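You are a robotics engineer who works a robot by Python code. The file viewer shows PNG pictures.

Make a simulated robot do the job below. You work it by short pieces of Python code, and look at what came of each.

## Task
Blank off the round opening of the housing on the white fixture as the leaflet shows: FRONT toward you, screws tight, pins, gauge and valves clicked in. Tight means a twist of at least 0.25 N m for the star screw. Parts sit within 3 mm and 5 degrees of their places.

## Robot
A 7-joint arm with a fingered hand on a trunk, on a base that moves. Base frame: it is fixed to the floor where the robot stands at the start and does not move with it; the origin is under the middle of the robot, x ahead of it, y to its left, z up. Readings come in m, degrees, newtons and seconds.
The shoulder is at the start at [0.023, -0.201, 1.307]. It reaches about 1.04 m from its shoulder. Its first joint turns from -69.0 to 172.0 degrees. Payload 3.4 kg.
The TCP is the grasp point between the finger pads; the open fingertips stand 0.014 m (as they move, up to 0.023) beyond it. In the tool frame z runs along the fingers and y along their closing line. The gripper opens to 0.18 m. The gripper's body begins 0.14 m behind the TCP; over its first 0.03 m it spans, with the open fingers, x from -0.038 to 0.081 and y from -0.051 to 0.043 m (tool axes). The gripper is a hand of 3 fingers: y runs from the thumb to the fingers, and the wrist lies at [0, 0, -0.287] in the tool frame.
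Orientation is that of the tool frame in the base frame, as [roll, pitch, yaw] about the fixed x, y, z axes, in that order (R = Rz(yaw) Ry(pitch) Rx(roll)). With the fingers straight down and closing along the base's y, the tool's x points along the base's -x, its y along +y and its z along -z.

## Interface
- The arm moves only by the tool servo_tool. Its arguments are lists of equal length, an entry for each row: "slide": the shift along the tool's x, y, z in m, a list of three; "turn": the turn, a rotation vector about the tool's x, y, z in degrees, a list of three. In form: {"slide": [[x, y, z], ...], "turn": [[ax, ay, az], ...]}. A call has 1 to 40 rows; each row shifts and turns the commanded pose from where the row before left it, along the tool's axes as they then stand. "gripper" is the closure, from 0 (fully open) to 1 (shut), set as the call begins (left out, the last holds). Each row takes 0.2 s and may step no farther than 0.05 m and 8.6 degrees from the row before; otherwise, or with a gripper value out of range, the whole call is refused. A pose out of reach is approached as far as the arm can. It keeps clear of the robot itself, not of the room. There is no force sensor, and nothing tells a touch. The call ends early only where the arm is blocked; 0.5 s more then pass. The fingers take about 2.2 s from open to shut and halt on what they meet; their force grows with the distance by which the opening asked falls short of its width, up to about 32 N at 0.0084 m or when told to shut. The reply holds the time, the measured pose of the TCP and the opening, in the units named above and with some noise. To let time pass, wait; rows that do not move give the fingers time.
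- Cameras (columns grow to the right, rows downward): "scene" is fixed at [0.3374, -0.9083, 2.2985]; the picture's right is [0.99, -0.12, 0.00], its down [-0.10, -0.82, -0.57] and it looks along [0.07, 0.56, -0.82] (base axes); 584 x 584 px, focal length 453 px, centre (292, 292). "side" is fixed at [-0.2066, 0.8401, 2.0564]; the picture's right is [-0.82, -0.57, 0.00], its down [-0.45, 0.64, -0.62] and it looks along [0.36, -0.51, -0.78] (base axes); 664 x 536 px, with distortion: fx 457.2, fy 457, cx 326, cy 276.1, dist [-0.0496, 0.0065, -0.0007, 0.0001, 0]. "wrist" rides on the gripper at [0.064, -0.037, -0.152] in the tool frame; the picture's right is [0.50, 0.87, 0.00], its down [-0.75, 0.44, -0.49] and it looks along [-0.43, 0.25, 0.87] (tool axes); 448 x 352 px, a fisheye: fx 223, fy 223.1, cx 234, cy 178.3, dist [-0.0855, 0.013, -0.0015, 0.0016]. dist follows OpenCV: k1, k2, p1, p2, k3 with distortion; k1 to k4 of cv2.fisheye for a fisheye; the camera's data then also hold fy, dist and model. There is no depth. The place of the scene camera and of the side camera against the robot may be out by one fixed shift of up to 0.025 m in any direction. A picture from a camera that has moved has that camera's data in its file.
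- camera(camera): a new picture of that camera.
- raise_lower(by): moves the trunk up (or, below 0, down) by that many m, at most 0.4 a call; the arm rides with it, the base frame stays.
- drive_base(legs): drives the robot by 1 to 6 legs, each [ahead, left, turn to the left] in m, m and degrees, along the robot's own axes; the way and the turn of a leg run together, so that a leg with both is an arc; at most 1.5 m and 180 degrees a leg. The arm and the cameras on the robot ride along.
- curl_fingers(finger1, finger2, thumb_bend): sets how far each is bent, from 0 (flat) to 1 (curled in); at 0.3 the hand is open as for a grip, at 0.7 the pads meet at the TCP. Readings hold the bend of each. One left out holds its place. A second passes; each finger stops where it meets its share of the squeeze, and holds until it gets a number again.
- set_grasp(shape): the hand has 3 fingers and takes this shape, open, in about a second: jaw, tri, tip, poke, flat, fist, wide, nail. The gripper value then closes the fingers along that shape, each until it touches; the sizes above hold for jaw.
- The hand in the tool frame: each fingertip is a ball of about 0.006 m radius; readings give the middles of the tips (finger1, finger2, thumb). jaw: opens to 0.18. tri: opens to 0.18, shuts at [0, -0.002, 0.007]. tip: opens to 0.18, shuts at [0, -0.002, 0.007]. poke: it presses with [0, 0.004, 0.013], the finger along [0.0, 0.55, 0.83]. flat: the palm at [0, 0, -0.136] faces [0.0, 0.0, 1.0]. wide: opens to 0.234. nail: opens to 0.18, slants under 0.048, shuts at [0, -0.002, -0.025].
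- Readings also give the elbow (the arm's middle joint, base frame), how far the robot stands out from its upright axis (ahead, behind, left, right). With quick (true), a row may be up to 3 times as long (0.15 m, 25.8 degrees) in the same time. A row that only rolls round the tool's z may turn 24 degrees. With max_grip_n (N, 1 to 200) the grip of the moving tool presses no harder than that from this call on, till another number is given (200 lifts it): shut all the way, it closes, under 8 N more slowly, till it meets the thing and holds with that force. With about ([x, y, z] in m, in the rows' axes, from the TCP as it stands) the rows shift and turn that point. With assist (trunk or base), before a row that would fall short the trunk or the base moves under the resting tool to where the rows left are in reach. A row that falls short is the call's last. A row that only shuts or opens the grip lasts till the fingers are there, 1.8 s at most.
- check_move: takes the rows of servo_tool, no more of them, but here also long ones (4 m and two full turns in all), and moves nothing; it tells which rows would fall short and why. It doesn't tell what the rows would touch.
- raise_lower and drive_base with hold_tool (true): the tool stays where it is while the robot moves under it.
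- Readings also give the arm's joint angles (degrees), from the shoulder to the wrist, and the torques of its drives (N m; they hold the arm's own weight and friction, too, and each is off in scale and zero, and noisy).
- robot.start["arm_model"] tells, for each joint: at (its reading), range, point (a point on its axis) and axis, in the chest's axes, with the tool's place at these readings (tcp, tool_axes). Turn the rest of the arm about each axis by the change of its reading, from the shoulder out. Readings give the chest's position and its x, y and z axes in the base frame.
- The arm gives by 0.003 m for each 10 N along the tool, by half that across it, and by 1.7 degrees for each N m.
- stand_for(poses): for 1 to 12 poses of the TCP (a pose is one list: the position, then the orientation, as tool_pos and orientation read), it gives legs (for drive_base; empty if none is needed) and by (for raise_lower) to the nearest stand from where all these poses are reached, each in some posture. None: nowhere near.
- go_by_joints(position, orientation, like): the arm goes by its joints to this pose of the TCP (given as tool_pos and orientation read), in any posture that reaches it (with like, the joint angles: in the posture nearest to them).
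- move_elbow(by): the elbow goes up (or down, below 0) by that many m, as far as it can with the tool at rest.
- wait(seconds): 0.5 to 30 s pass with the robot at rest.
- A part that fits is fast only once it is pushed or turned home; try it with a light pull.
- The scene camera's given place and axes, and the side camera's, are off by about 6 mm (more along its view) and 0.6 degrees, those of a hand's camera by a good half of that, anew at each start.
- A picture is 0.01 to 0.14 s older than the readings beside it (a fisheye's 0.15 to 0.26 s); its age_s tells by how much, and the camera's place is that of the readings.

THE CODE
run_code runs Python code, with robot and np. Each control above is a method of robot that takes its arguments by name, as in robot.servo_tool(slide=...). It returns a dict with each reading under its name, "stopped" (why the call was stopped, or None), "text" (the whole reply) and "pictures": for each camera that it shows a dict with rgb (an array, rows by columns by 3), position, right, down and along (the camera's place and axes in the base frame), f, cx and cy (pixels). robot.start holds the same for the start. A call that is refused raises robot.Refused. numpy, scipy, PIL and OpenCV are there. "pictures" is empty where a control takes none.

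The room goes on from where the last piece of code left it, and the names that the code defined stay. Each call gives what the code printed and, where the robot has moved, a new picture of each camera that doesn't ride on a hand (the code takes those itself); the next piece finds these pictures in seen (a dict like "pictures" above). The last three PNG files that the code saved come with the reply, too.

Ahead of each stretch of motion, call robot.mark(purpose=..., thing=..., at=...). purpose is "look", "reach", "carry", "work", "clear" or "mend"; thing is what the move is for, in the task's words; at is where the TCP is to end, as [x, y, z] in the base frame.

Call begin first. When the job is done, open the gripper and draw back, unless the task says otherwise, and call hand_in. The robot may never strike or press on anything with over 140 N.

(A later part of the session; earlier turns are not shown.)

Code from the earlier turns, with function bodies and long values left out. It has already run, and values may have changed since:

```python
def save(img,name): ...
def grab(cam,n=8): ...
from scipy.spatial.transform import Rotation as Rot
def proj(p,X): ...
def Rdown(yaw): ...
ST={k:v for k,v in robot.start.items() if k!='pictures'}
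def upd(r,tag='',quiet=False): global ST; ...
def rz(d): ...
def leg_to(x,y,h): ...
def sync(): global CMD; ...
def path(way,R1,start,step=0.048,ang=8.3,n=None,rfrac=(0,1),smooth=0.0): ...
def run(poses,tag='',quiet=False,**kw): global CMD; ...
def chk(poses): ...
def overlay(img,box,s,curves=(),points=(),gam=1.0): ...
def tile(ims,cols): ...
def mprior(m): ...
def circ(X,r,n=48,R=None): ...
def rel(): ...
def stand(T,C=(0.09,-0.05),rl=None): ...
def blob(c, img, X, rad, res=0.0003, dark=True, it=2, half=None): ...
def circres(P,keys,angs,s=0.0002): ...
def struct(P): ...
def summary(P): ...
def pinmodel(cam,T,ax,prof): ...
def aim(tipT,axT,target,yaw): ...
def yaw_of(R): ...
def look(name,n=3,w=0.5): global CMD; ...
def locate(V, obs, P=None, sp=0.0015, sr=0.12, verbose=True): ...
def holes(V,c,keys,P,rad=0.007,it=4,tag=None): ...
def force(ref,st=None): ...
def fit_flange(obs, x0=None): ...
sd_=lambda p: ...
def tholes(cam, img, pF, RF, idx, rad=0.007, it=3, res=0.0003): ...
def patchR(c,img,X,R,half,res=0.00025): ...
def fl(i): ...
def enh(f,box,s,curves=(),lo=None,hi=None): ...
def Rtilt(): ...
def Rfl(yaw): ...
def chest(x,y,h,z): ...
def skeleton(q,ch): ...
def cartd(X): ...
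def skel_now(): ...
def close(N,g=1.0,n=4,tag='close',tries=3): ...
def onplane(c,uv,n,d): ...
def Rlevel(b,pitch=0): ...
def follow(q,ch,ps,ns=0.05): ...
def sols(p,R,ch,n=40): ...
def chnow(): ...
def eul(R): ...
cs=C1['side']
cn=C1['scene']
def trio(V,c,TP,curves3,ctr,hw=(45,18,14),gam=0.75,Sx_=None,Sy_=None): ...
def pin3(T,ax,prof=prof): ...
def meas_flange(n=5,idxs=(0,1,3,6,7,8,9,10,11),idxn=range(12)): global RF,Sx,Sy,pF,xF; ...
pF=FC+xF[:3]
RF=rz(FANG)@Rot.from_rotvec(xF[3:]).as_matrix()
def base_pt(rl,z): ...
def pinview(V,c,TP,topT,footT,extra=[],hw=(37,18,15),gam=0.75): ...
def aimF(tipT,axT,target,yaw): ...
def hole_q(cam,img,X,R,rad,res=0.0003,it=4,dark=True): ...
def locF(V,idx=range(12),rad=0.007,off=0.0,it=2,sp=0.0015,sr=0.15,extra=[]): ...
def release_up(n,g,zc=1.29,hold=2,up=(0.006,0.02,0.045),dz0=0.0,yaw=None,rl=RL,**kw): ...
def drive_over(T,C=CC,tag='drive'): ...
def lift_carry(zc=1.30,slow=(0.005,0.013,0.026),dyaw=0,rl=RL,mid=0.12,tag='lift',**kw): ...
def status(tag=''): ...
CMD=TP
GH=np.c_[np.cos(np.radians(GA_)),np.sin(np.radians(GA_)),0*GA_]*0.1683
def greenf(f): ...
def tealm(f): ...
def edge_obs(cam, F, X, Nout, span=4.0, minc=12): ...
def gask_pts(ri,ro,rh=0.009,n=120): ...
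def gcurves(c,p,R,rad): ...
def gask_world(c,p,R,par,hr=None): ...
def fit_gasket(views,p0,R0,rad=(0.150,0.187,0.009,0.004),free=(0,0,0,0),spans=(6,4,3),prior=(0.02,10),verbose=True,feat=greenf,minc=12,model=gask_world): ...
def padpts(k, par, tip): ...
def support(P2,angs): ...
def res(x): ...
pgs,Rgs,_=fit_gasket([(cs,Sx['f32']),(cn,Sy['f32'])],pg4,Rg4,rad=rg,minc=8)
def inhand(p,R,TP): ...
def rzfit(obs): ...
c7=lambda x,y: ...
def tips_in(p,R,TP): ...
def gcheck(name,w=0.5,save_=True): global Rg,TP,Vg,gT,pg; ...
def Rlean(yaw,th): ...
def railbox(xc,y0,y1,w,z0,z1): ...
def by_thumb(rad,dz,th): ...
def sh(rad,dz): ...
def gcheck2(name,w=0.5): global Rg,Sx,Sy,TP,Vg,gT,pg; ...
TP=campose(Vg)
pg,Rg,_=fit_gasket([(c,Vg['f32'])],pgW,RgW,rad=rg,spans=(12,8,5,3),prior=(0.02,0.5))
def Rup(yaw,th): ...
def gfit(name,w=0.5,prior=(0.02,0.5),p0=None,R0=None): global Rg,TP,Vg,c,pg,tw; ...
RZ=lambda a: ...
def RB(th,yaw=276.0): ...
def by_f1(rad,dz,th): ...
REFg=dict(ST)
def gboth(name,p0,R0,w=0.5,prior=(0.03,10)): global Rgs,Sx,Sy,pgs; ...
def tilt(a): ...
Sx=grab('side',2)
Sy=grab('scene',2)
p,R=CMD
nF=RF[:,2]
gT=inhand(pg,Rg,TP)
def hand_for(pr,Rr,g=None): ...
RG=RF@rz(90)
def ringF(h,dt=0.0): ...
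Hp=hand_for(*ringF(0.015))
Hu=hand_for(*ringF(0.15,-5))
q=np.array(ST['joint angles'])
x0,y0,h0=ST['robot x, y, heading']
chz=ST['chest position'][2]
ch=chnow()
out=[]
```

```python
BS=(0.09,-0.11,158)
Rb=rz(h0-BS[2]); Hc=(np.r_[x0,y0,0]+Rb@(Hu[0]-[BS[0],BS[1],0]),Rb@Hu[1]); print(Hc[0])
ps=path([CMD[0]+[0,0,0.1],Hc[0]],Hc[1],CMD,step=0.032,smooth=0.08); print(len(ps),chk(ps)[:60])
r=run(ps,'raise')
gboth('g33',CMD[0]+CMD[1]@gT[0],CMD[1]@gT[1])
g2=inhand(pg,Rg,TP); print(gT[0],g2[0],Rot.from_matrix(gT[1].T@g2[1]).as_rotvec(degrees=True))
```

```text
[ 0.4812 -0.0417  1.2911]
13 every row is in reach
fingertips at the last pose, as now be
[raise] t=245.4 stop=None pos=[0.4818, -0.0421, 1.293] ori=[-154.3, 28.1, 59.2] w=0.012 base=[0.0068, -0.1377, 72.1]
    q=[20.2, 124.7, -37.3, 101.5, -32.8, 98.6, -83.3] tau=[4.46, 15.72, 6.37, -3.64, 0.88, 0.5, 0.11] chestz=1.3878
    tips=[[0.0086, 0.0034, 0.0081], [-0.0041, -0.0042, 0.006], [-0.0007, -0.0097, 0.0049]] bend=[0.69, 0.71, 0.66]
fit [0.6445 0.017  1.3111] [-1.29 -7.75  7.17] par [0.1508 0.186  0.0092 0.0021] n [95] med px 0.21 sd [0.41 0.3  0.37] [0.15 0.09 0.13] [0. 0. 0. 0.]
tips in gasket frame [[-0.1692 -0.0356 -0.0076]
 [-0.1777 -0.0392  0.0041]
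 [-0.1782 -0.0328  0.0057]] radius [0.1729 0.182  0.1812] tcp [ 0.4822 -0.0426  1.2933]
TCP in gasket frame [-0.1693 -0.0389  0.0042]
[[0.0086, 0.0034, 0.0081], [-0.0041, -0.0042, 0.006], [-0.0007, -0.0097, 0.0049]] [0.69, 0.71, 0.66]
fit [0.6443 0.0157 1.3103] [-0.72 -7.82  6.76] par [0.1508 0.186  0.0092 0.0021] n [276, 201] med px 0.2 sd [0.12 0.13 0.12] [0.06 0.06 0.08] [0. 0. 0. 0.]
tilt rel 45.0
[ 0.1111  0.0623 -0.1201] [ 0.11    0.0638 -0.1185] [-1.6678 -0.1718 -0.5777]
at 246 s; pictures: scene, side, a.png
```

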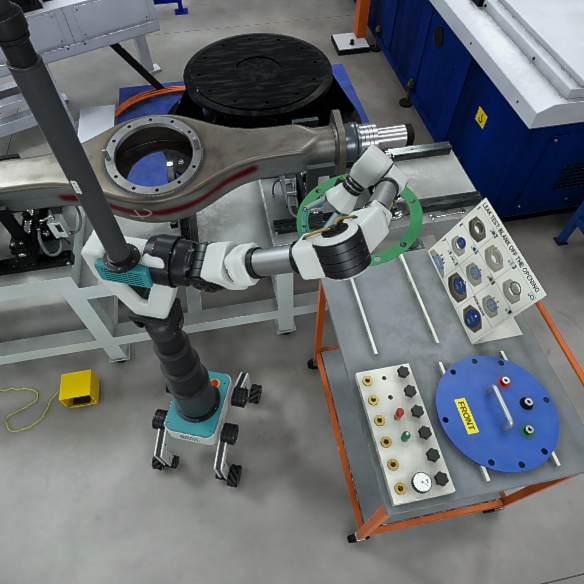

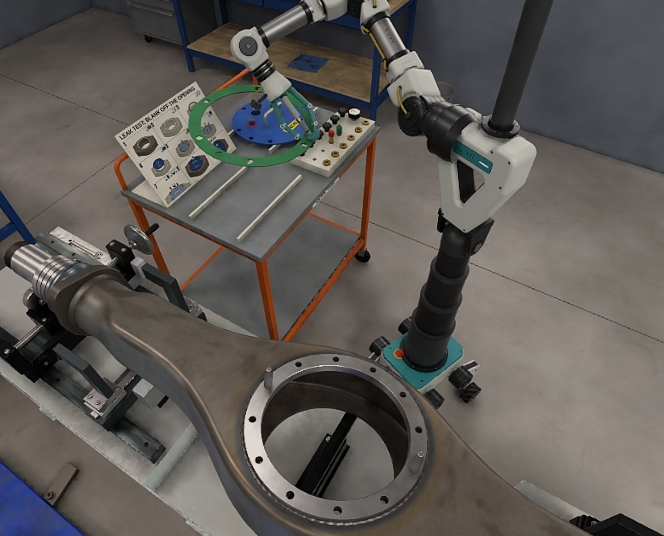

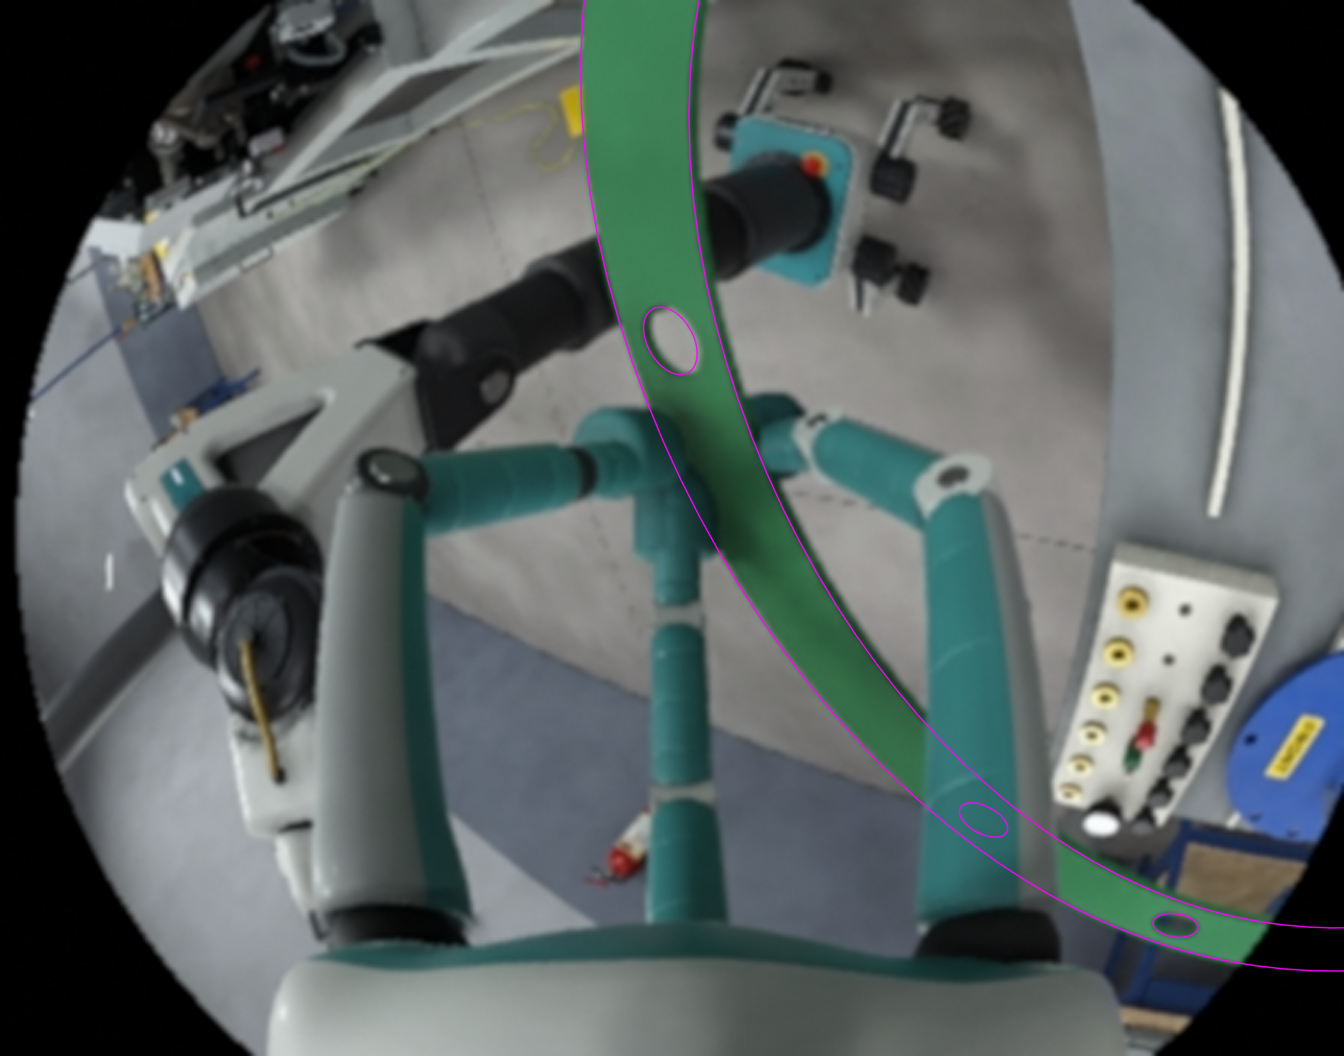

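```python
gT=g2
r=upd(robot.drive_base(legs=[leg_to(*BS)]),'drive'); sync()
gboth('g34',CMD[0]+CMD[1]@gT[0],CMD[1]@gT[1])
g2=inhand(pg,Rg,TP); print(gT[0],g2[0],Rot.from_matrix(gT[1].T@g2[1]).as_rotvec(degrees=True))
def ringrel(p,R): print('ring in flange frame',((p-pF)@RF*1000).round(1),Rot.from_matrix(RF.T@R@rz(-90)).as_euler('xyz',degrees=True).round(2),'holes',[((p+R@GH[i]-fl(j))@RF*1000).round(1) for i,j in ((6,0),(2,6))])
ringrel(pgs,Rgs); ringrel(pg,Rg)
```

```text
[drive] t=250.0 stop=None pos=[0.0269, 0.3731, 1.2926] ori=[-154.2, 28.1, 145.5] w=0.012 base=[0.0872, -0.1064, 158.2]
    q=[20.3, 124.7, -37.4, 101.6, -32.8, 98.6, -83.3] tau=[4.76, 15.72, 6.77, -3.46, 0.86, 0.31, 0.19] chestz=1.3879
    tips=[[0.0081, 0.0029, 0.0079], [-0.0041, -0.0042, 0.006], [-0.0007, -0.0097, 0.0049]] bend=[0.69, 0.71, 0.66]
fit [-0.0208  0.5405  1.3113] [-1.57 -7.89 92.62] par [0.1508 0.186  0.0092 0.0021] n [95] med px 0.23 sd [0.31 0.37 0.35] [0.09 0.15 0.12] [0. 0. 0. 0.]
tips in gasket frame [[-0.1708 -0.0361 -0.0073]
 [-0.1789 -0.0398  0.0038]
 [-0.1795 -0.0335  0.0054]] radius [0.1746 0.1833 0.1826] tcp [0.0262 0.3729 1.2928]
TCP in gasket frame [-0.1706 -0.0394  0.0039]
[[0.0081, 0.0029, 0.0079], [-0.0041, -0.0042, 0.006], [-0.0007, -0.0097, 0.0049]] [0.69, 0.71, 0.66]
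fit [-0.0191  0.5397  1.3102] [-1.3  -7.9  92.27] par [0.1508 0.186  0.0092 0.0021] n [254, 238] med px 0.24 sd [0.08 0.08 0.15] [0.06 0.07 0.05] [0. 0. 0. 0.]
tilt rel 45.2
[ 0.11    0.0638 -0.1185] [ 0.1093  0.0655 -0.12  ] [-0.3048 -0.1414 -0.6991]
ring in flange frame [  4.4   3.  151.8] [-4.73 -1.77 -1.76] holes [array([  4.3,  -2.2, 157. ]), array([  4.5,   8.1, 146.6])]
ring in flange frame [  2.8   4.1 152.6] [-4.75 -1.96 -1.39] holes [array([  2.7,   0. , 158.3]), array([  2.9,   8.2, 146.8])]
at 251 s; pictures: scene, side, a.png
```

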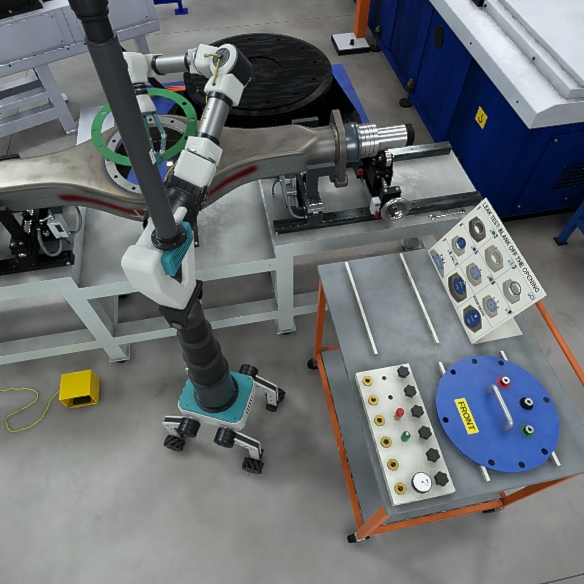

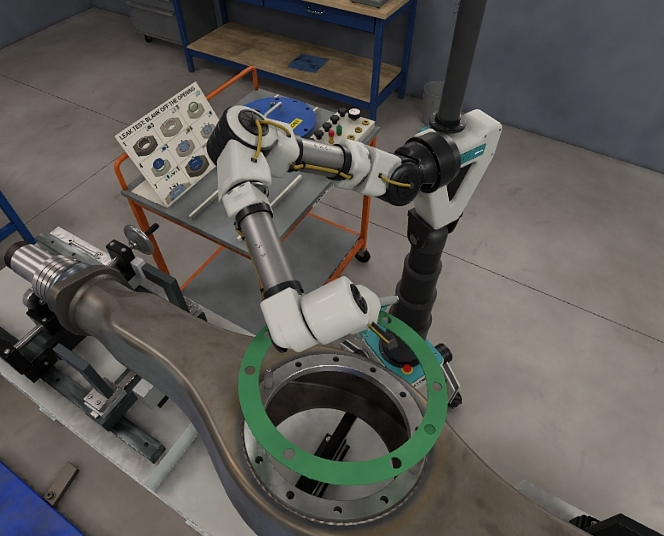

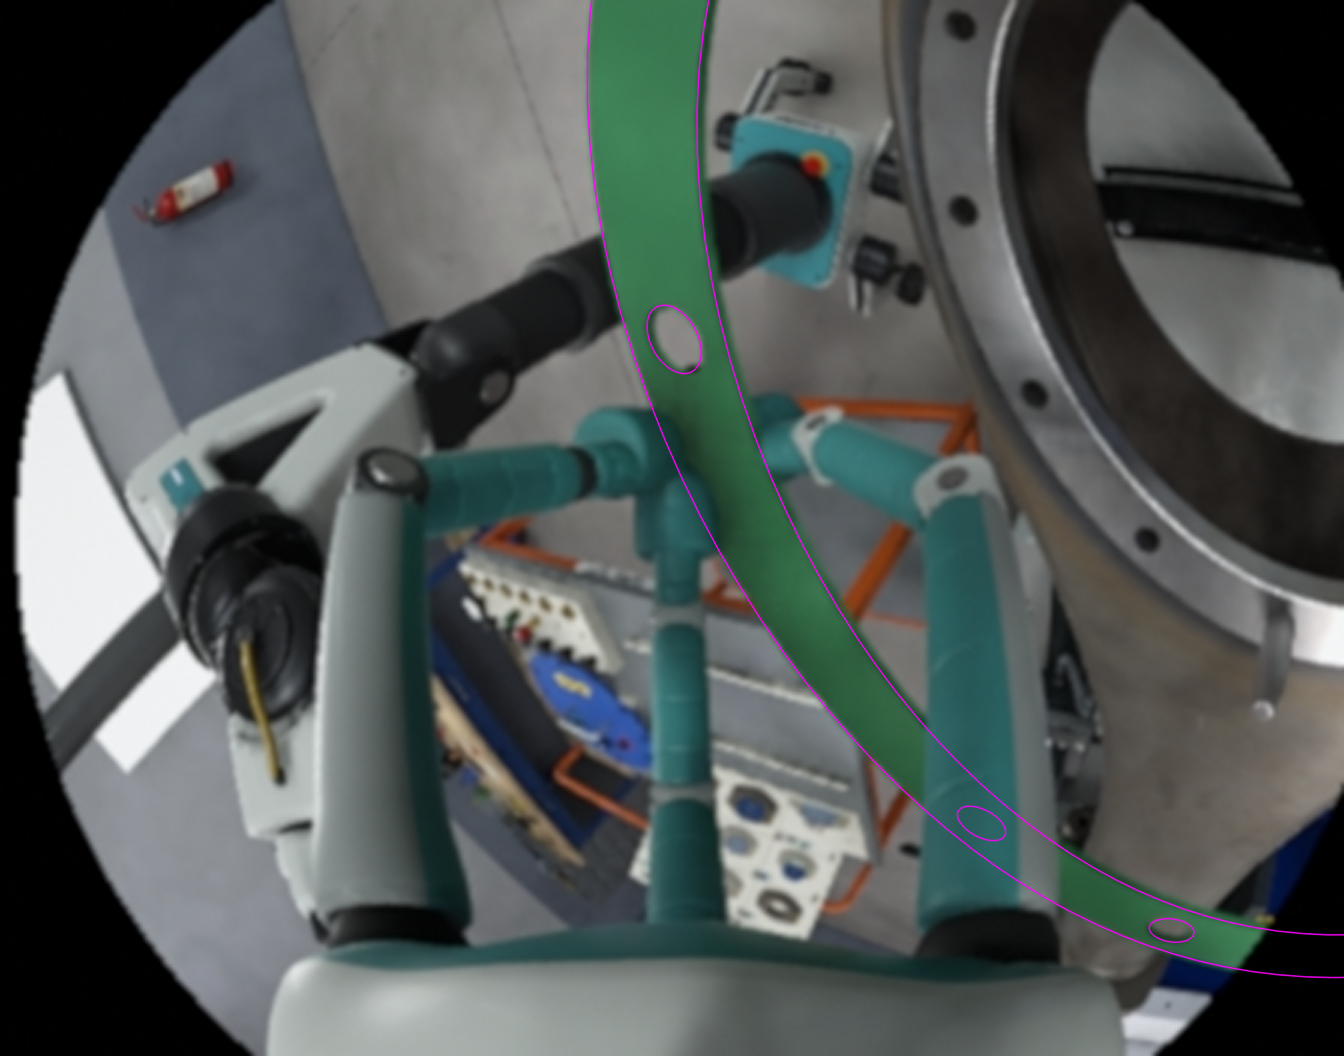

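```python
def move_ring(h,dt=0.0,step=0.025,tag='ring',off=(0,0),n=None):
    g=inhand(pgs,Rgs,CMD); pr,Rr=ringF(h,dt); pr=pr+RF@np.array([off[0],off[1],0])
    H=hand_for(pr,Rr,g); r=run(path([H[0]],H[1],CMD,step=step,n=n),tag); return pr,Rr
pr,Rr=move_ring(0.064,-1.5)
gboth('g35',pr,Rr); ringrel(pgs,Rgs); ringrel(pg,Rg)
def pinview2():
    ims=[]
    for cam,img,hw in ((cs,Sx['rgb'],20),(cn,Sy['rgb'],14)):
        for j,i in ((0,6),(6,2)):
            X=fl(j)+nF*0.0535; u=proj(cam,X)[0].astype(int)
            ims.append(overlay(img,(u[0]-hw,u[1]-hw,u[0]+hw,u[1]+hw),int(480/(2*hw)),[proj(cam,circ(X,0.005,R=RF)),(proj(cam,circ(pgs+Rgs@GH[i],0.009,R=Rgs)),(0,255,255))],gam=0.8))
    save(tile(ims,2),'b.png')
pinview2()
```

```text
[ring] t=252.0 stop=None pos=[0.0267, 0.3921, 1.1965] ori=[-156.3, 25.0, 146.8] w=0.0119 base=[0.0872, -0.1065, 158.2]
    q=[19.8, 118.3, -43.4, 102.6, -41.5, 89.0, -86.8] tau=[5.76, 17.49, 6.51, -1.98, 0.65, 0.28, 0.12] chestz=1.3884
    tips=[[0.0081, 0.0029, 0.0079], [-0.0041, -0.0042, 0.006], [-0.0007, -0.0097, 0.0049]] bend=[0.69, 0.71, 0.66]
fit [-0.0253  0.5554  1.2268] [ -0.38 -11.19  94.31] par [0.1508 0.186  0.0092 0.0021] n [94] med px 0.25 sd [0.34 0.38 0.38] [0.09 0.16 0.12] [0. 0. 0. 0.]
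tips in gasket frame [[-0.1709 -0.0359 -0.0075]
 [-0.179  -0.0397  0.0036]
 [-0.1796 -0.0334  0.0053]] radius [0.1746 0.1833 0.1827] tcp [0.0265 0.3907 1.1975]
TCP in gasket frame [-0.1706 -0.0393  0.0037]
[[0.0081, 0.0029, 0.0079], [-0.0041, -0.0042, 0.006], [-0.0007, -0.0097, 0.0049]] [0.69, 0.71, 0.66]
fit [-0.0239  0.5556  1.2264] [ -0.01 -11.43  93.99] par [0.1508 0.186  0.0092 0.0021] n [256, 182] med px 0.19 sd [0.08 0.08 0.18] [0.06 0.08 0.05] [0. 0. 0. 0.]
tilt rel 45.2
ring in flange frame [ 0.8  0.4 66.4] [-1.21 -0.11 -0.18] holes [array([ 0.9, -0.1, 66.7]), array([ 0.8,  1. , 66.1])]
ring in flange frame [-0.6  0.4 66.8] [-1.45 -0.4   0.14] holes [array([-0.6,  0.8, 68. ]), array([-0.6,  0. , 65.6])]
at 253 s; pictures: scene, side, a.png, b.png
```

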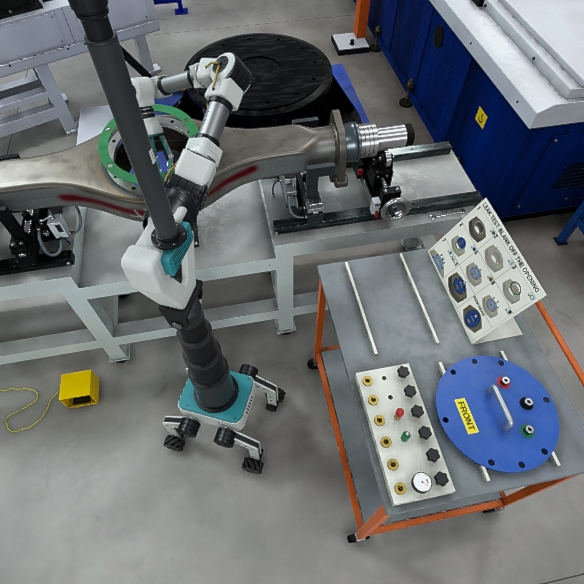

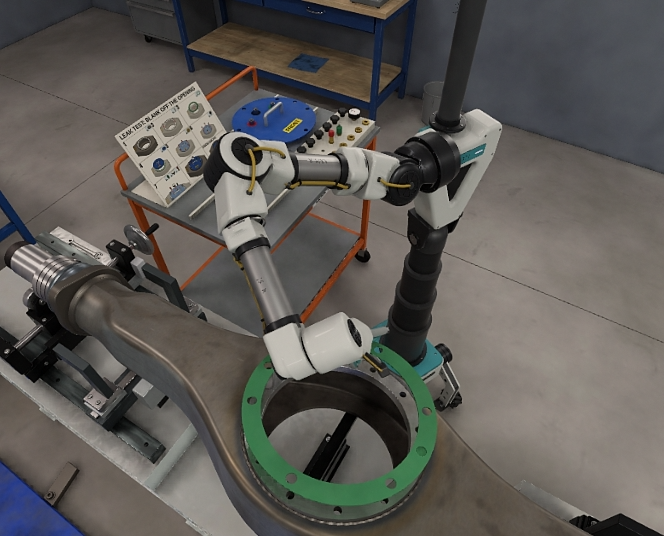

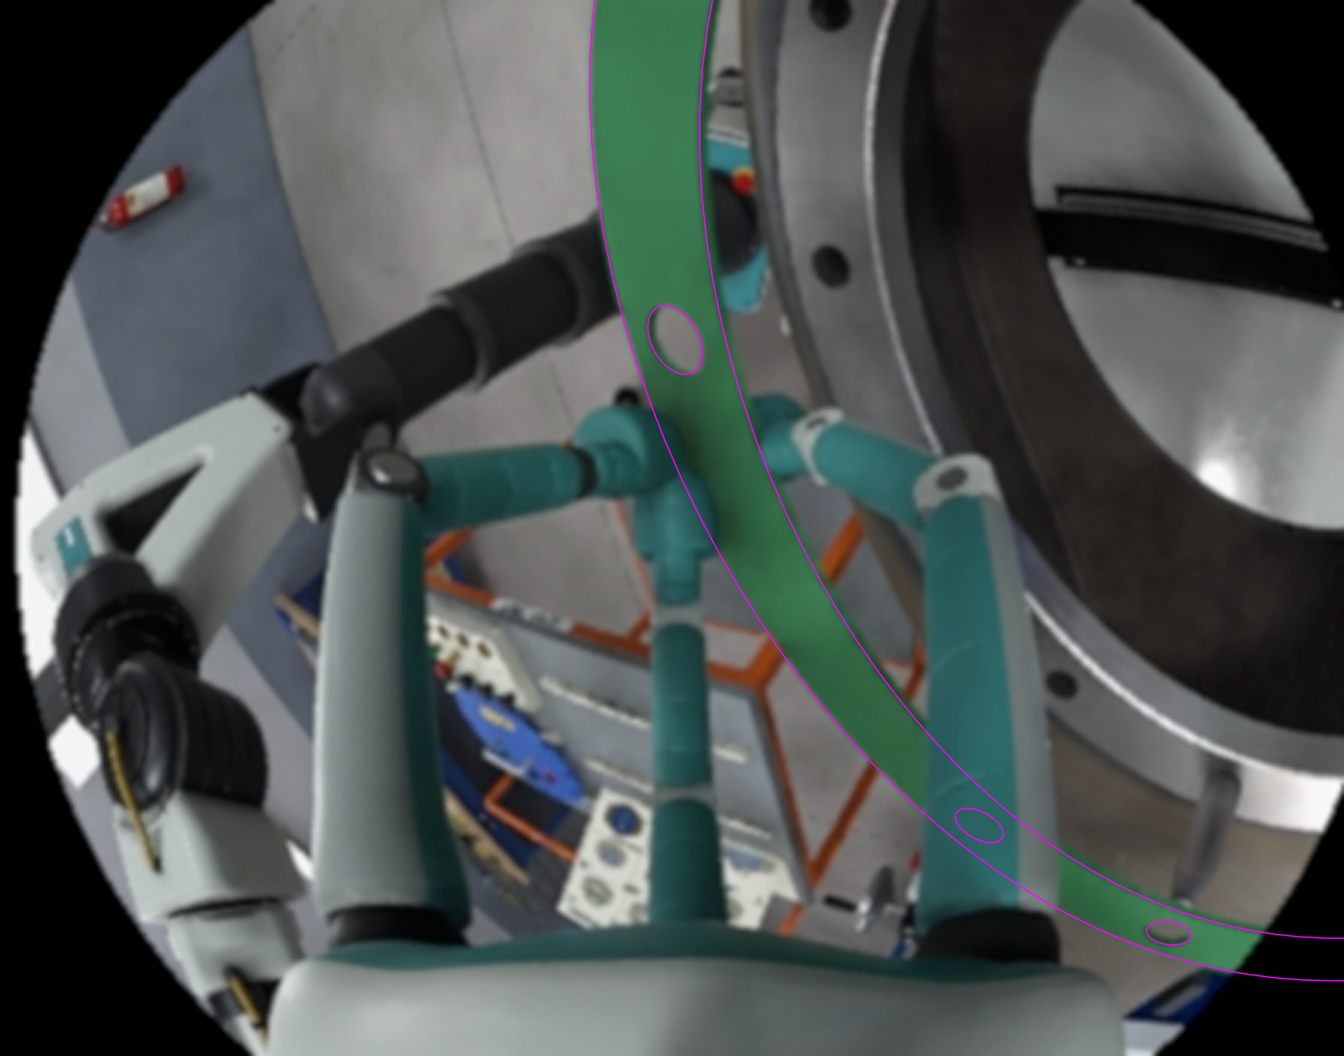

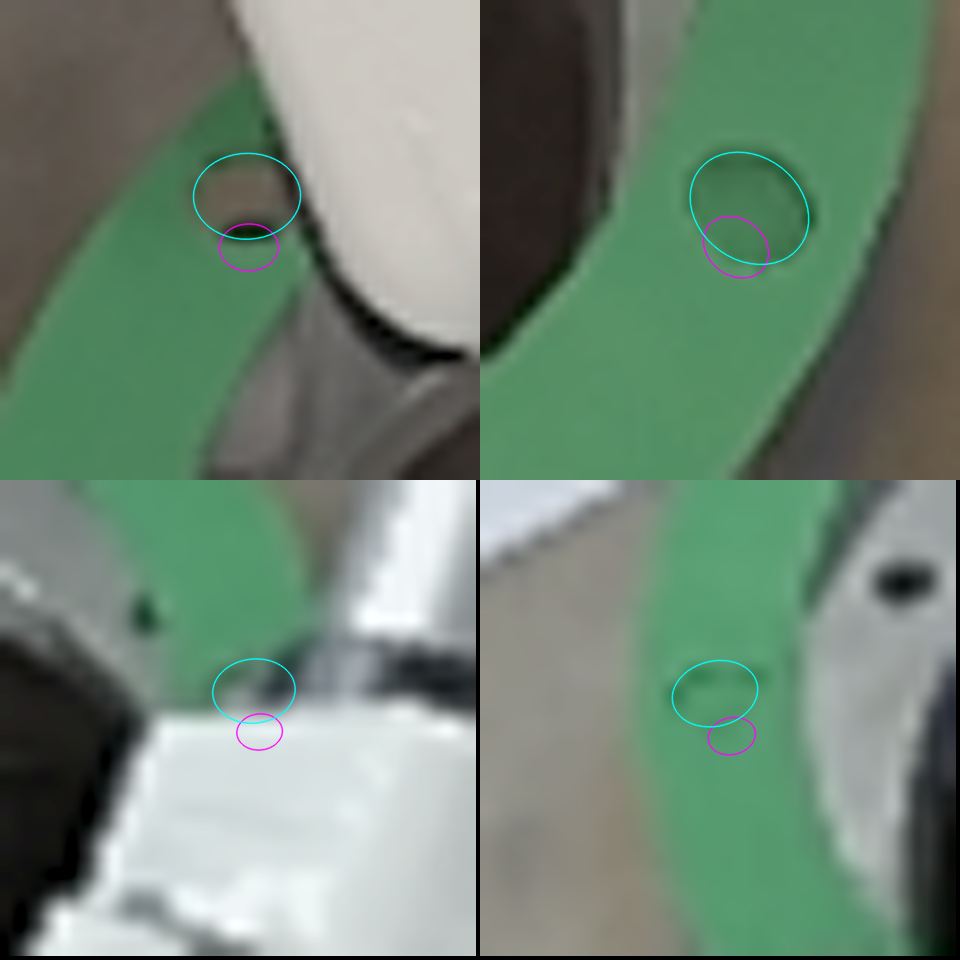

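```python
REFg=dict(ST)
pr,Rr=move_ring(0.034,-1.5,step=0.007)
gboth('g36',pr,Rr); ringrel(pgs,Rgs); ringrel(pg,Rg); print(force(REFg)); pinview2()
```

```text
[ring] t=254.4 stop=None pos=[0.0262, 0.3978, 1.1702] ori=[-155.9, 25.4, 146.8] w=0.0116 base=[0.0872, -0.1066, 158.2]
    q=[18.7, 115.7, -44.6, 101.4, -43.2, 87.4, -87.6] tau=[5.0, 17.11, 6.79, -1.74, 0.71, 0.65, 0.11] chestz=1.3884
    tips=[[0.0081, 0.0029, 0.0079], [-0.0041, -0.0042, 0.006], [-0.0007, -0.0097, 0.0049]] bend=[0.69, 0.71, 0.66]
fit [-0.0264  0.5619  1.1986] [ -0.86 -10.77  95.15] par [0.1508 0.186  0.0092 0.0021] n [89] med px 0.28 sd [0.36 0.36 0.37] [0.1  0.16 0.13] [0. 0. 0. 0.]
tips in gasket frame [[-0.1712 -0.0358 -0.0076]
 [-0.1793 -0.0396  0.0035]
 [-0.1799 -0.0332  0.0052]] radius [0.1749 0.1837 0.1829] tcp [0.0278 0.3973 1.1707]
TCP in gasket frame [-0.171  -0.0393  0.0035]
[[0.0081, 0.0029, 0.0079], [-0.0041, -0.0042, 0.006], [-0.0007, -0.0097, 0.0049]] [0.69, 0.71, 0.66]
fit [-0.025   0.5614  1.1986] [ -0.01 -11.12  94.27] par [0.1508 0.186  0.0092 0.0021] n [261, 178] med px 0.19 sd [0.08 0.08 0.19] [0.06 0.09 0.05] [0. 0. 0. 0.]
tilt rel 45.2
ring in flange frame [ 0.2  0.1 38. ] [-1.52 -0.05  0.09] holes [array([ 0.2,  0.3, 38.1]), array([ 0.1, -0.2, 37.8])]
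ring in flange frame [-1.2  0.6 37.9] [-1.86 -0.7   0.98] holes [array([-1.2,  3.5, 40. ]), array([-1.2, -2.3, 35.8])]
[-1.21  1.74  0.65 -0.04 -0.01 -0.01]
at 255 s; pictures: scene, side, a.png, b.png
```

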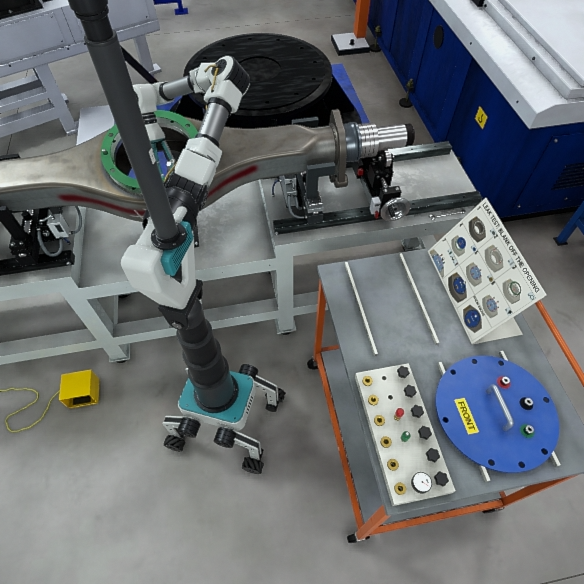

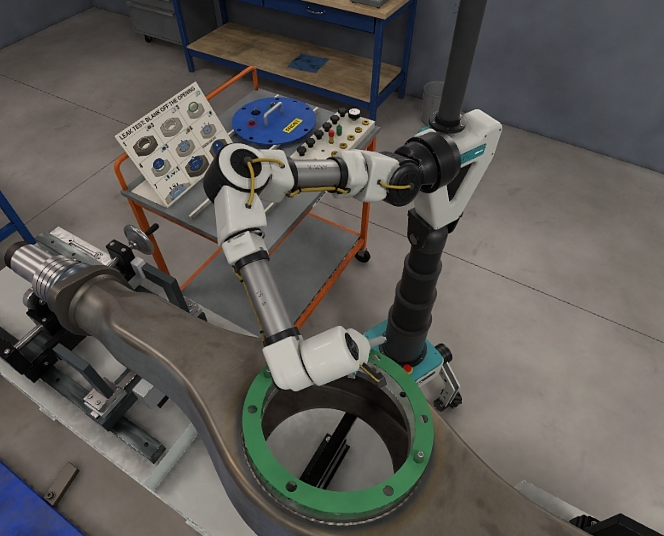

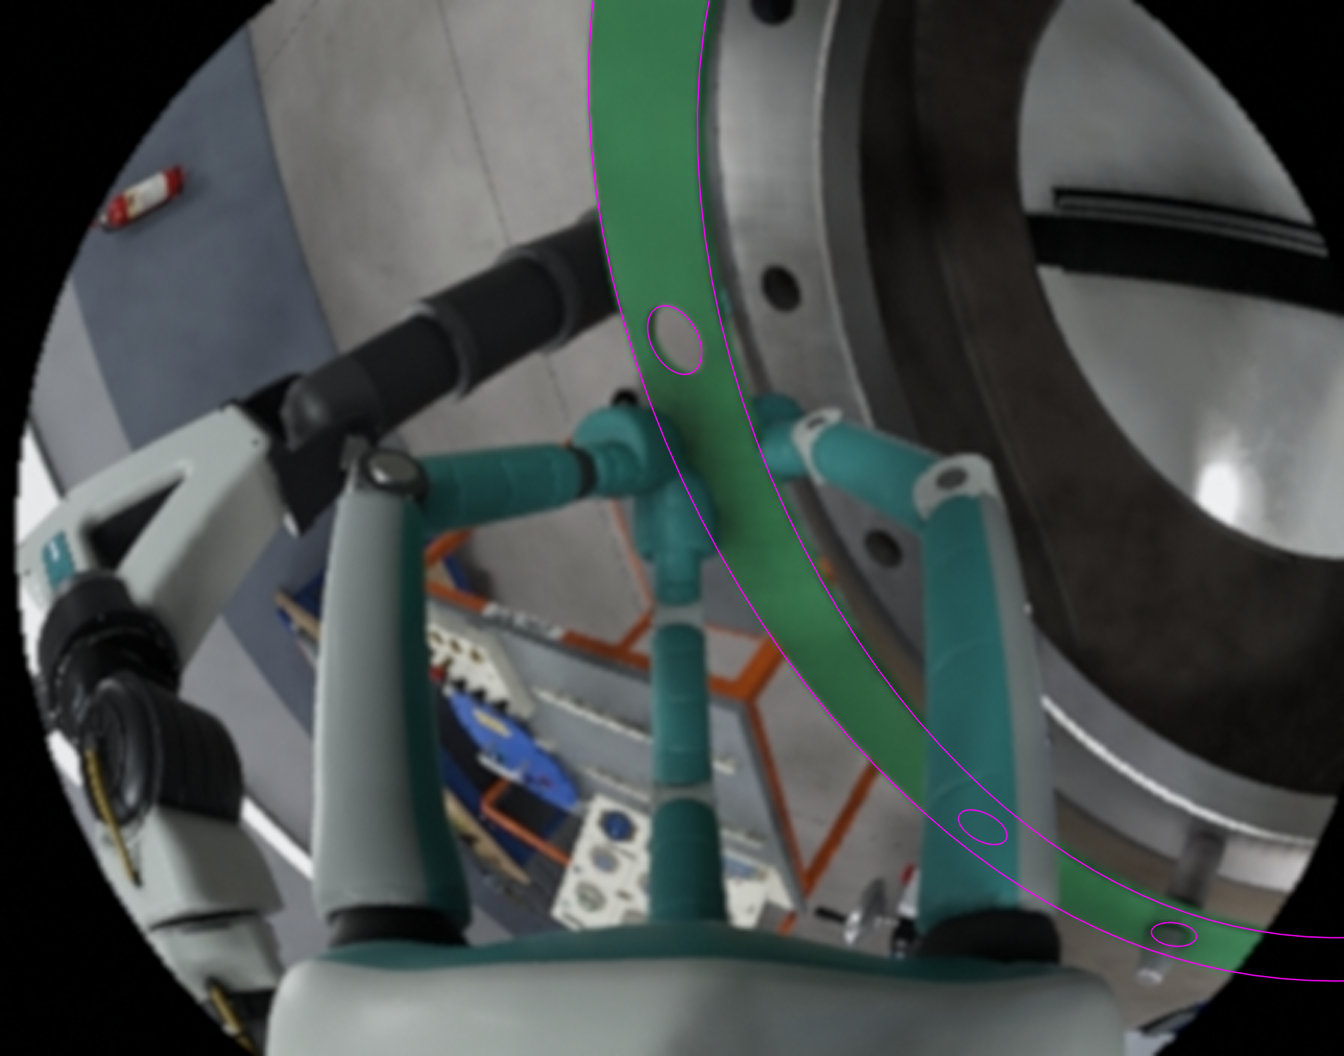

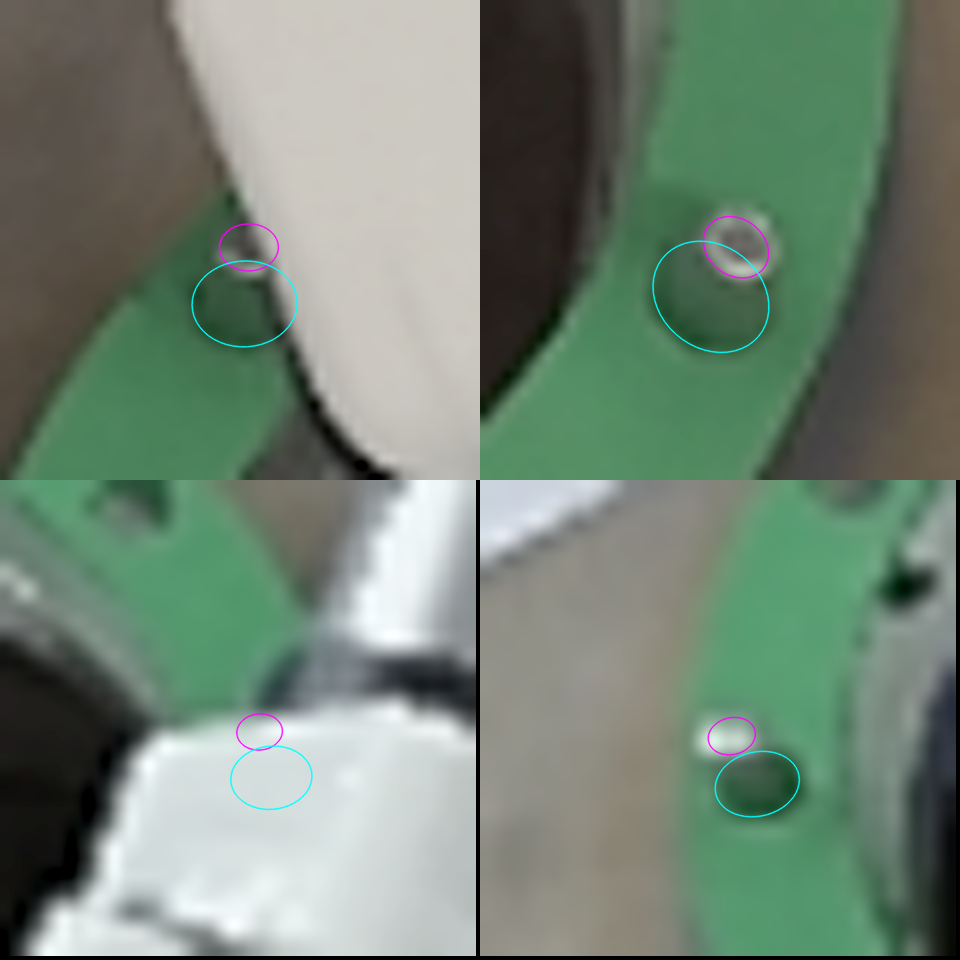

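```python
pr,Rr=move_ring(0.0105,-2.5,step=0.008,tag='seat')
print(force(REFg))
robot.mark(purpose="clear",thing="gasket",at=[float(v) for v in pF+nF*0.13])
p,R=CMD; din=pr-p; din-=nF*(din@nF); din/=np.linalg.norm(din)
ps=[(p+nF*0.001,R),(p+nF*0.002,R)]+[(p+din*d+nF*h,R) for d,h in ((0.004,0.003),(0.012,0.003),(0.022,0.003),(0.032,0.003),(0.042,0.004))]
r=run(ps,'slip out',gripper=0.89)
gboth('g37',*ringF(0.0)); ringrel(pgs,Rgs); print(force(REFg))
```

```text
[seat] t=256.3 stop=None pos=[0.0251, 0.4029, 1.149] ori=[-154.8, 26.2, 147.2] w=0.0116 base=[0.0872, -0.1066, 158.2]
    q=[17.0, 113.0, -45.0, 99.3, -44.0, 86.8, -88.7] tau=[4.89, 17.29, 6.63, -1.03, 0.83, 0.93, 0.1] chestz=1.3885
    tips=[[0.0081, 0.0029, 0.0079], [-0.004, -0.004, 0.0055], [-0.0007, -0.0097, 0.0049]] bend=[0.69, 0.72, 0.66]
[-1.12  2.19 -0.21 -0.02 -0.   -0.12]
[slip out] t=258.8 stop=None pos=[0.0132, 0.4419, 1.1614] ori=[-155.0, 25.8, 147.2] w=0.0194 base=[0.0872, -0.1065, 158.2]
    q=[12.5, 109.6, -37.3, 90.5, -45.3, 93.0, -89.9] tau=[6.09, 18.79, 6.67, -1.34, 0.72, 0.38, 0.14] chestz=1.3908
    tips=[[0.0133, 0.0078, 0.0073], [-0.0142, 0.008, 0.0076], [-0.0001, -0.0166, 0.0068]] bend=[0.66, 0.65, 0.65]
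fit [-0.0284  0.5684  1.1652] [ -0.66 -12.49  94.71] par [0.1508 0.186  0.0092 0.0021] n [114] med px 0.3 sd [0.38 0.47 0.28] [0.11 0.16 0.14] [0. 0. 0. 0.]
tips in gasket frame [[-0.1236 -0.0266  0.0077]
 [-0.1358 -0.0465  0.0221]
 [-0.1416 -0.0193  0.0276]] radius [0.1264 0.1436 0.1429] tcp [0.0124 0.4411 1.1609]
TCP in gasket frame [-0.1281 -0.0304  0.0237]
[[0.0133, 0.0078, 0.0073], [-0.0142, 0.008, 0.0076], [-0.0001, -0.0166, 0.0068]] [0.66, 0.65, 0.65]
fit [-0.0262  0.5688  1.1653] [ -0.31 -12.39  94.18] par [0.1508 0.186  0.0092 0.0021] n [257, 170] med px 0.24 sd [0.09 0.08 0.2 ] [0.06 0.08 0.05] [0. 0. 0. 0.]
tilt rel 47.7
ring in flange frame [-0.4  0.   3.9] [-0.24 -0.36 -0.  ] holes [array([-0.3,  0. ,  4.9]), array([-0.4,  0. ,  2.8])]
[-0.42 -0.58 -1.08 -0.13 -0.01  0.02]
at 259 s; pictures: scene, side, a.png
```

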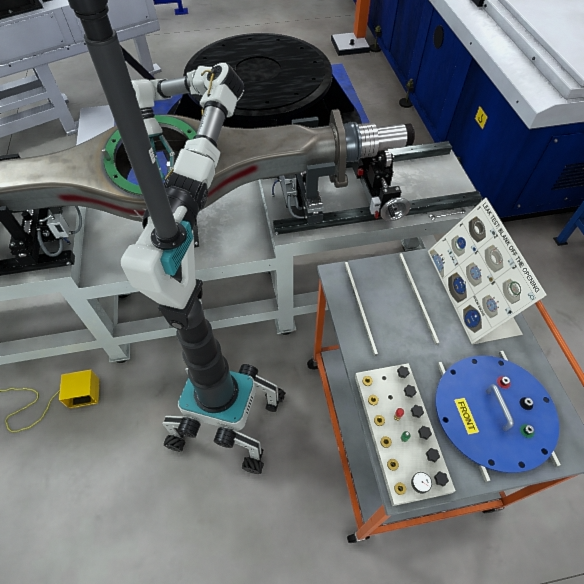

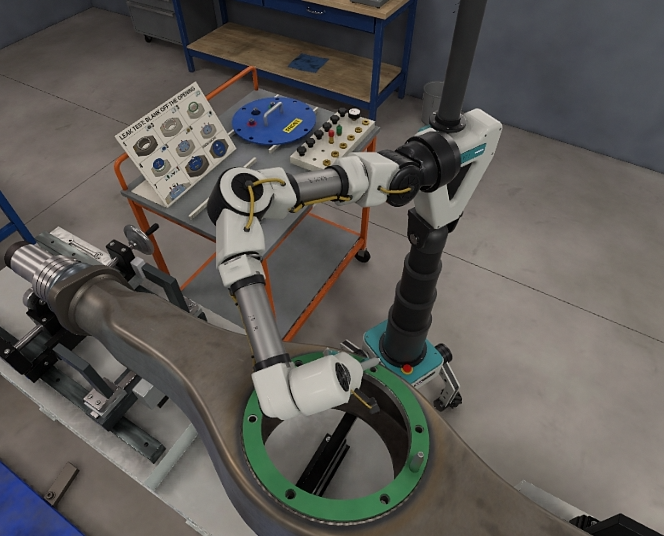

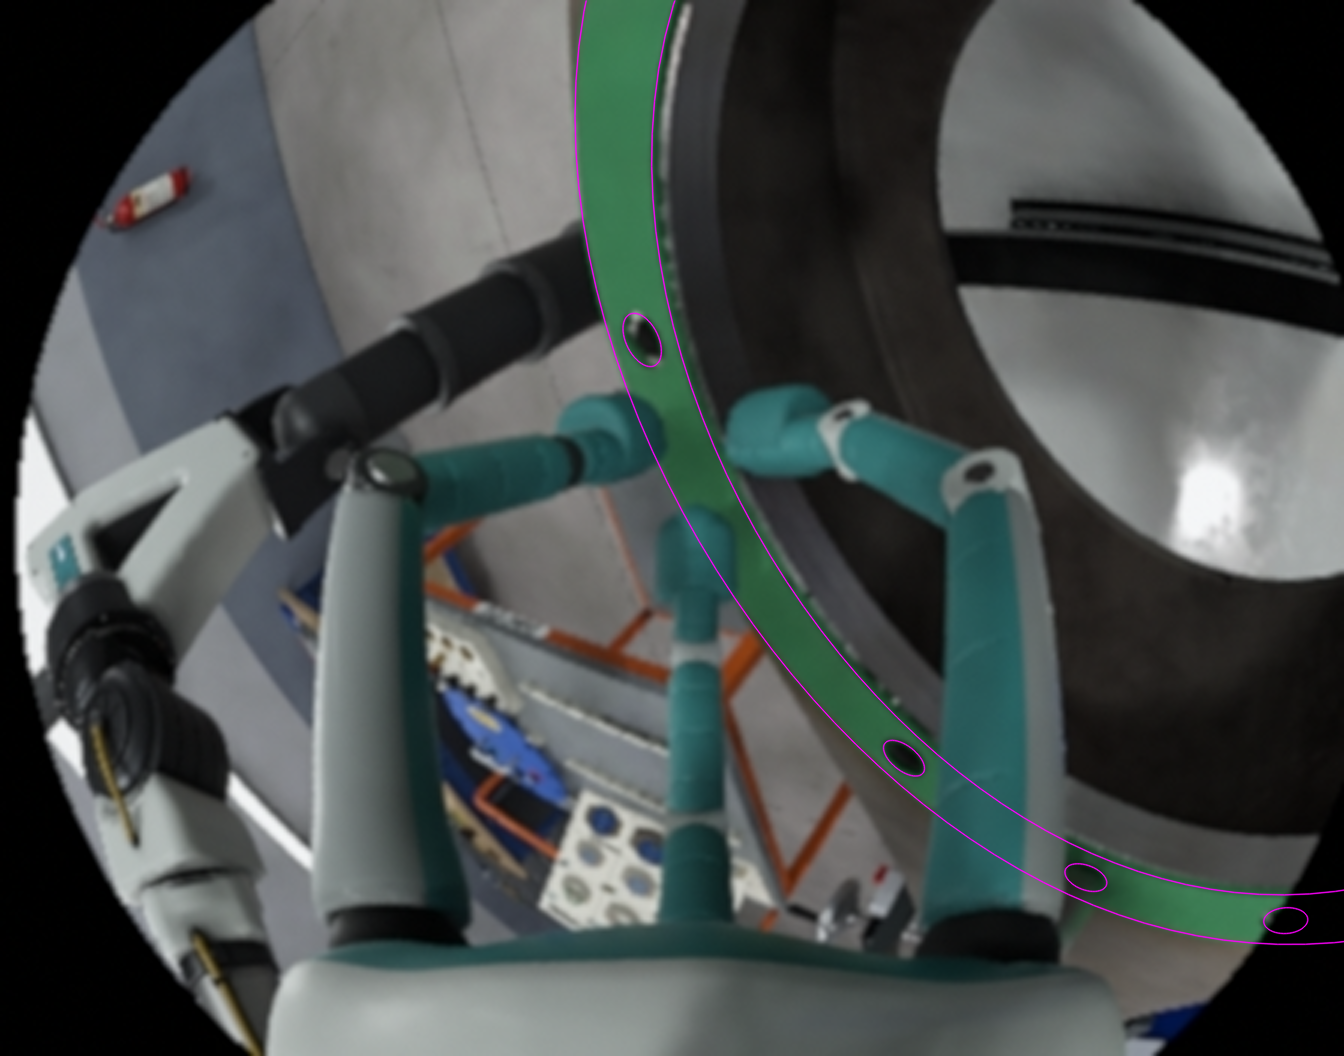

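```python
PC=np.array([1.0278,-0.4889,0.922]); RP=rz(4.15)
Sx=grab('side',6); Sy=grab('scene',6)
u=proj(cs,PC)[0].astype(int); u2=proj(cn,PC)[0].astype(int)
def handle(p,R,h=0.042,L=0.052): return np.array([p+R@v for v in ([0,-L,0],[0,-L,h],[0,L,h],[0,L,0])])
save(tile([overlay(Sx['rgb'],(u[0]-48,u[1]-36,u[0]+48,u[1]+36),8,[proj(cs,handle(PC,RP))]),overlay(Sy['rgb'],(u2[0]-66,u2[1]-66,u2[0]+66,u2[1]+66),6,[proj(cn,handle(PC,RP))])],2),'a.png')
q=np.array(ST['joint angles']); x0,y0,h0=ST['robot x, y, heading']; chz=ST['chest position'][2]; ch=chnow()
out=[]
Hg=(np.array([PC[0],PC[1],0.964]),Rdown(274.15))
for by in (-0.30,-0.38,-0.46):
  for bh in (30,40,50,60,70,80):
    a_=np.radians(bh-4.15); ext=0.287*abs(np.cos(a_))+0.271*abs(np.sin(a_)); bx=round(0.605+0.073*(-0.33-by)-ext-0.03,3)
    bx=min(bx,0.21)
    Rb=rz(h0-bh); Hc=(np.r_[x0,y0,0]+Rb@(np.array([PC[0],PC[1],1.3])-[bx,by,0]),Rb@Hg[1])
    q1,m1,e1,_=follow(q,ch,path([Hc[0]],Hc[1],CMD))
    q2,m2,e2,_=follow(q1,chest(bx,by,bh,chz),path([Hg[0]],Hg[1],(np.array([PC[0],PC[1],1.3]),Hg[1])))
    out.append((round(min(m1,m2)),round(max(e1,e2),3),bx,by,bh,Hc[0].round(2),q1.round(0),q2.round(0)))
out.sort(key=lambda t:(-t[0],t[1]))
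for o_ in out[:10]: print(o_)
```

```text
(18, np.float64(0.0), np.float64(0.187), -0.3, 60, array([0.15, 0.75, 1.3 ]), array([ -6., 128., -55.,  49., -22.,  83.,  -9.]), array([-17.,  99., -41.,  51., -39.,  57.,  -2.]))
(17, np.float64(0.0), np.float64(0.193), -0.38, 60, array([0.08, 0.74, 1.3 ]), array([-10., 130., -44.,  53., -25.,  81.,  -0.]), array([-38., 103., -19.,  55., -40.,  54.,   7.]))
(14, np.float64(0.0), 0.21, -0.46, 70, array([0.14, 0.71, 1.3 ]), array([  1., 133., -56.,  63., -26.,  78.,   6.]), array([ -3., 104., -56.,  65., -41.,  50.,  14.]))
(13, np.float64(0.0), np.float64(0.199), -0.46, 60, array([-0.  ,  0.72,  1.3 ]), array([-17., 131., -33.,  54., -26.,  81.,   8.]), array([-53., 111.,  -9.,  58., -33.,  52.,  11.]))
(12, np.float64(0.0), np.float64(0.208), -0.3, 70, array([0.3 , 0.71, 1.3 ]), array([ 12., 134., -79.,  59., -21.,  78., -11.]), array([ 21., 107., -96.,  63., -22.,  47., -11.]))
(12, np.float64(0.0), 0.21, -0.38, 70, array([0.22, 0.71, 1.3 ]), array([  8., 134., -68.,  62., -24.,  77.,  -2.]), array([ 12., 106., -79.,  65., -32.,  47.,   2.]))
(9, np.float64(0.0), 0.21, -0.46, 80, array([0.28, 0.69, 1.3 ]), array([ 13., 137., -77.,  65., -22.,  76.,   2.]), array([ 21., 110., -94.,  69., -26.,  44.,   4.]))
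(8, np.float64(0.0), 0.21, -0.38, 80, array([0.36, 0.67, 1.3 ]), array([ 17., 138., -88.,  64., -20.,  76.,  -7.]), array([  31.,  112., -110.,   68.,  -19.,   43.,   -7.]))
(7, np.float64(0.0), 0.21, -0.3, 80, array([0.44, 0.66, 1.3 ]), array([ 21., 138., -98.,  59., -16.,  77., -17.]), array([  42.,  114., -125.,   64.,  -14.,   45.,  -18.]))
(0, np.float64(0.012), np.float64(0.178), -0.3, 50, array([0.  , 0.76, 1.3 ]), array([-29., 128., -30.,  38., -21.,  87.,  -9.]), array([-66., 115.,  -8.,  46., -15.,  55., -10.]))
at 259 s; pictures: a.png
```

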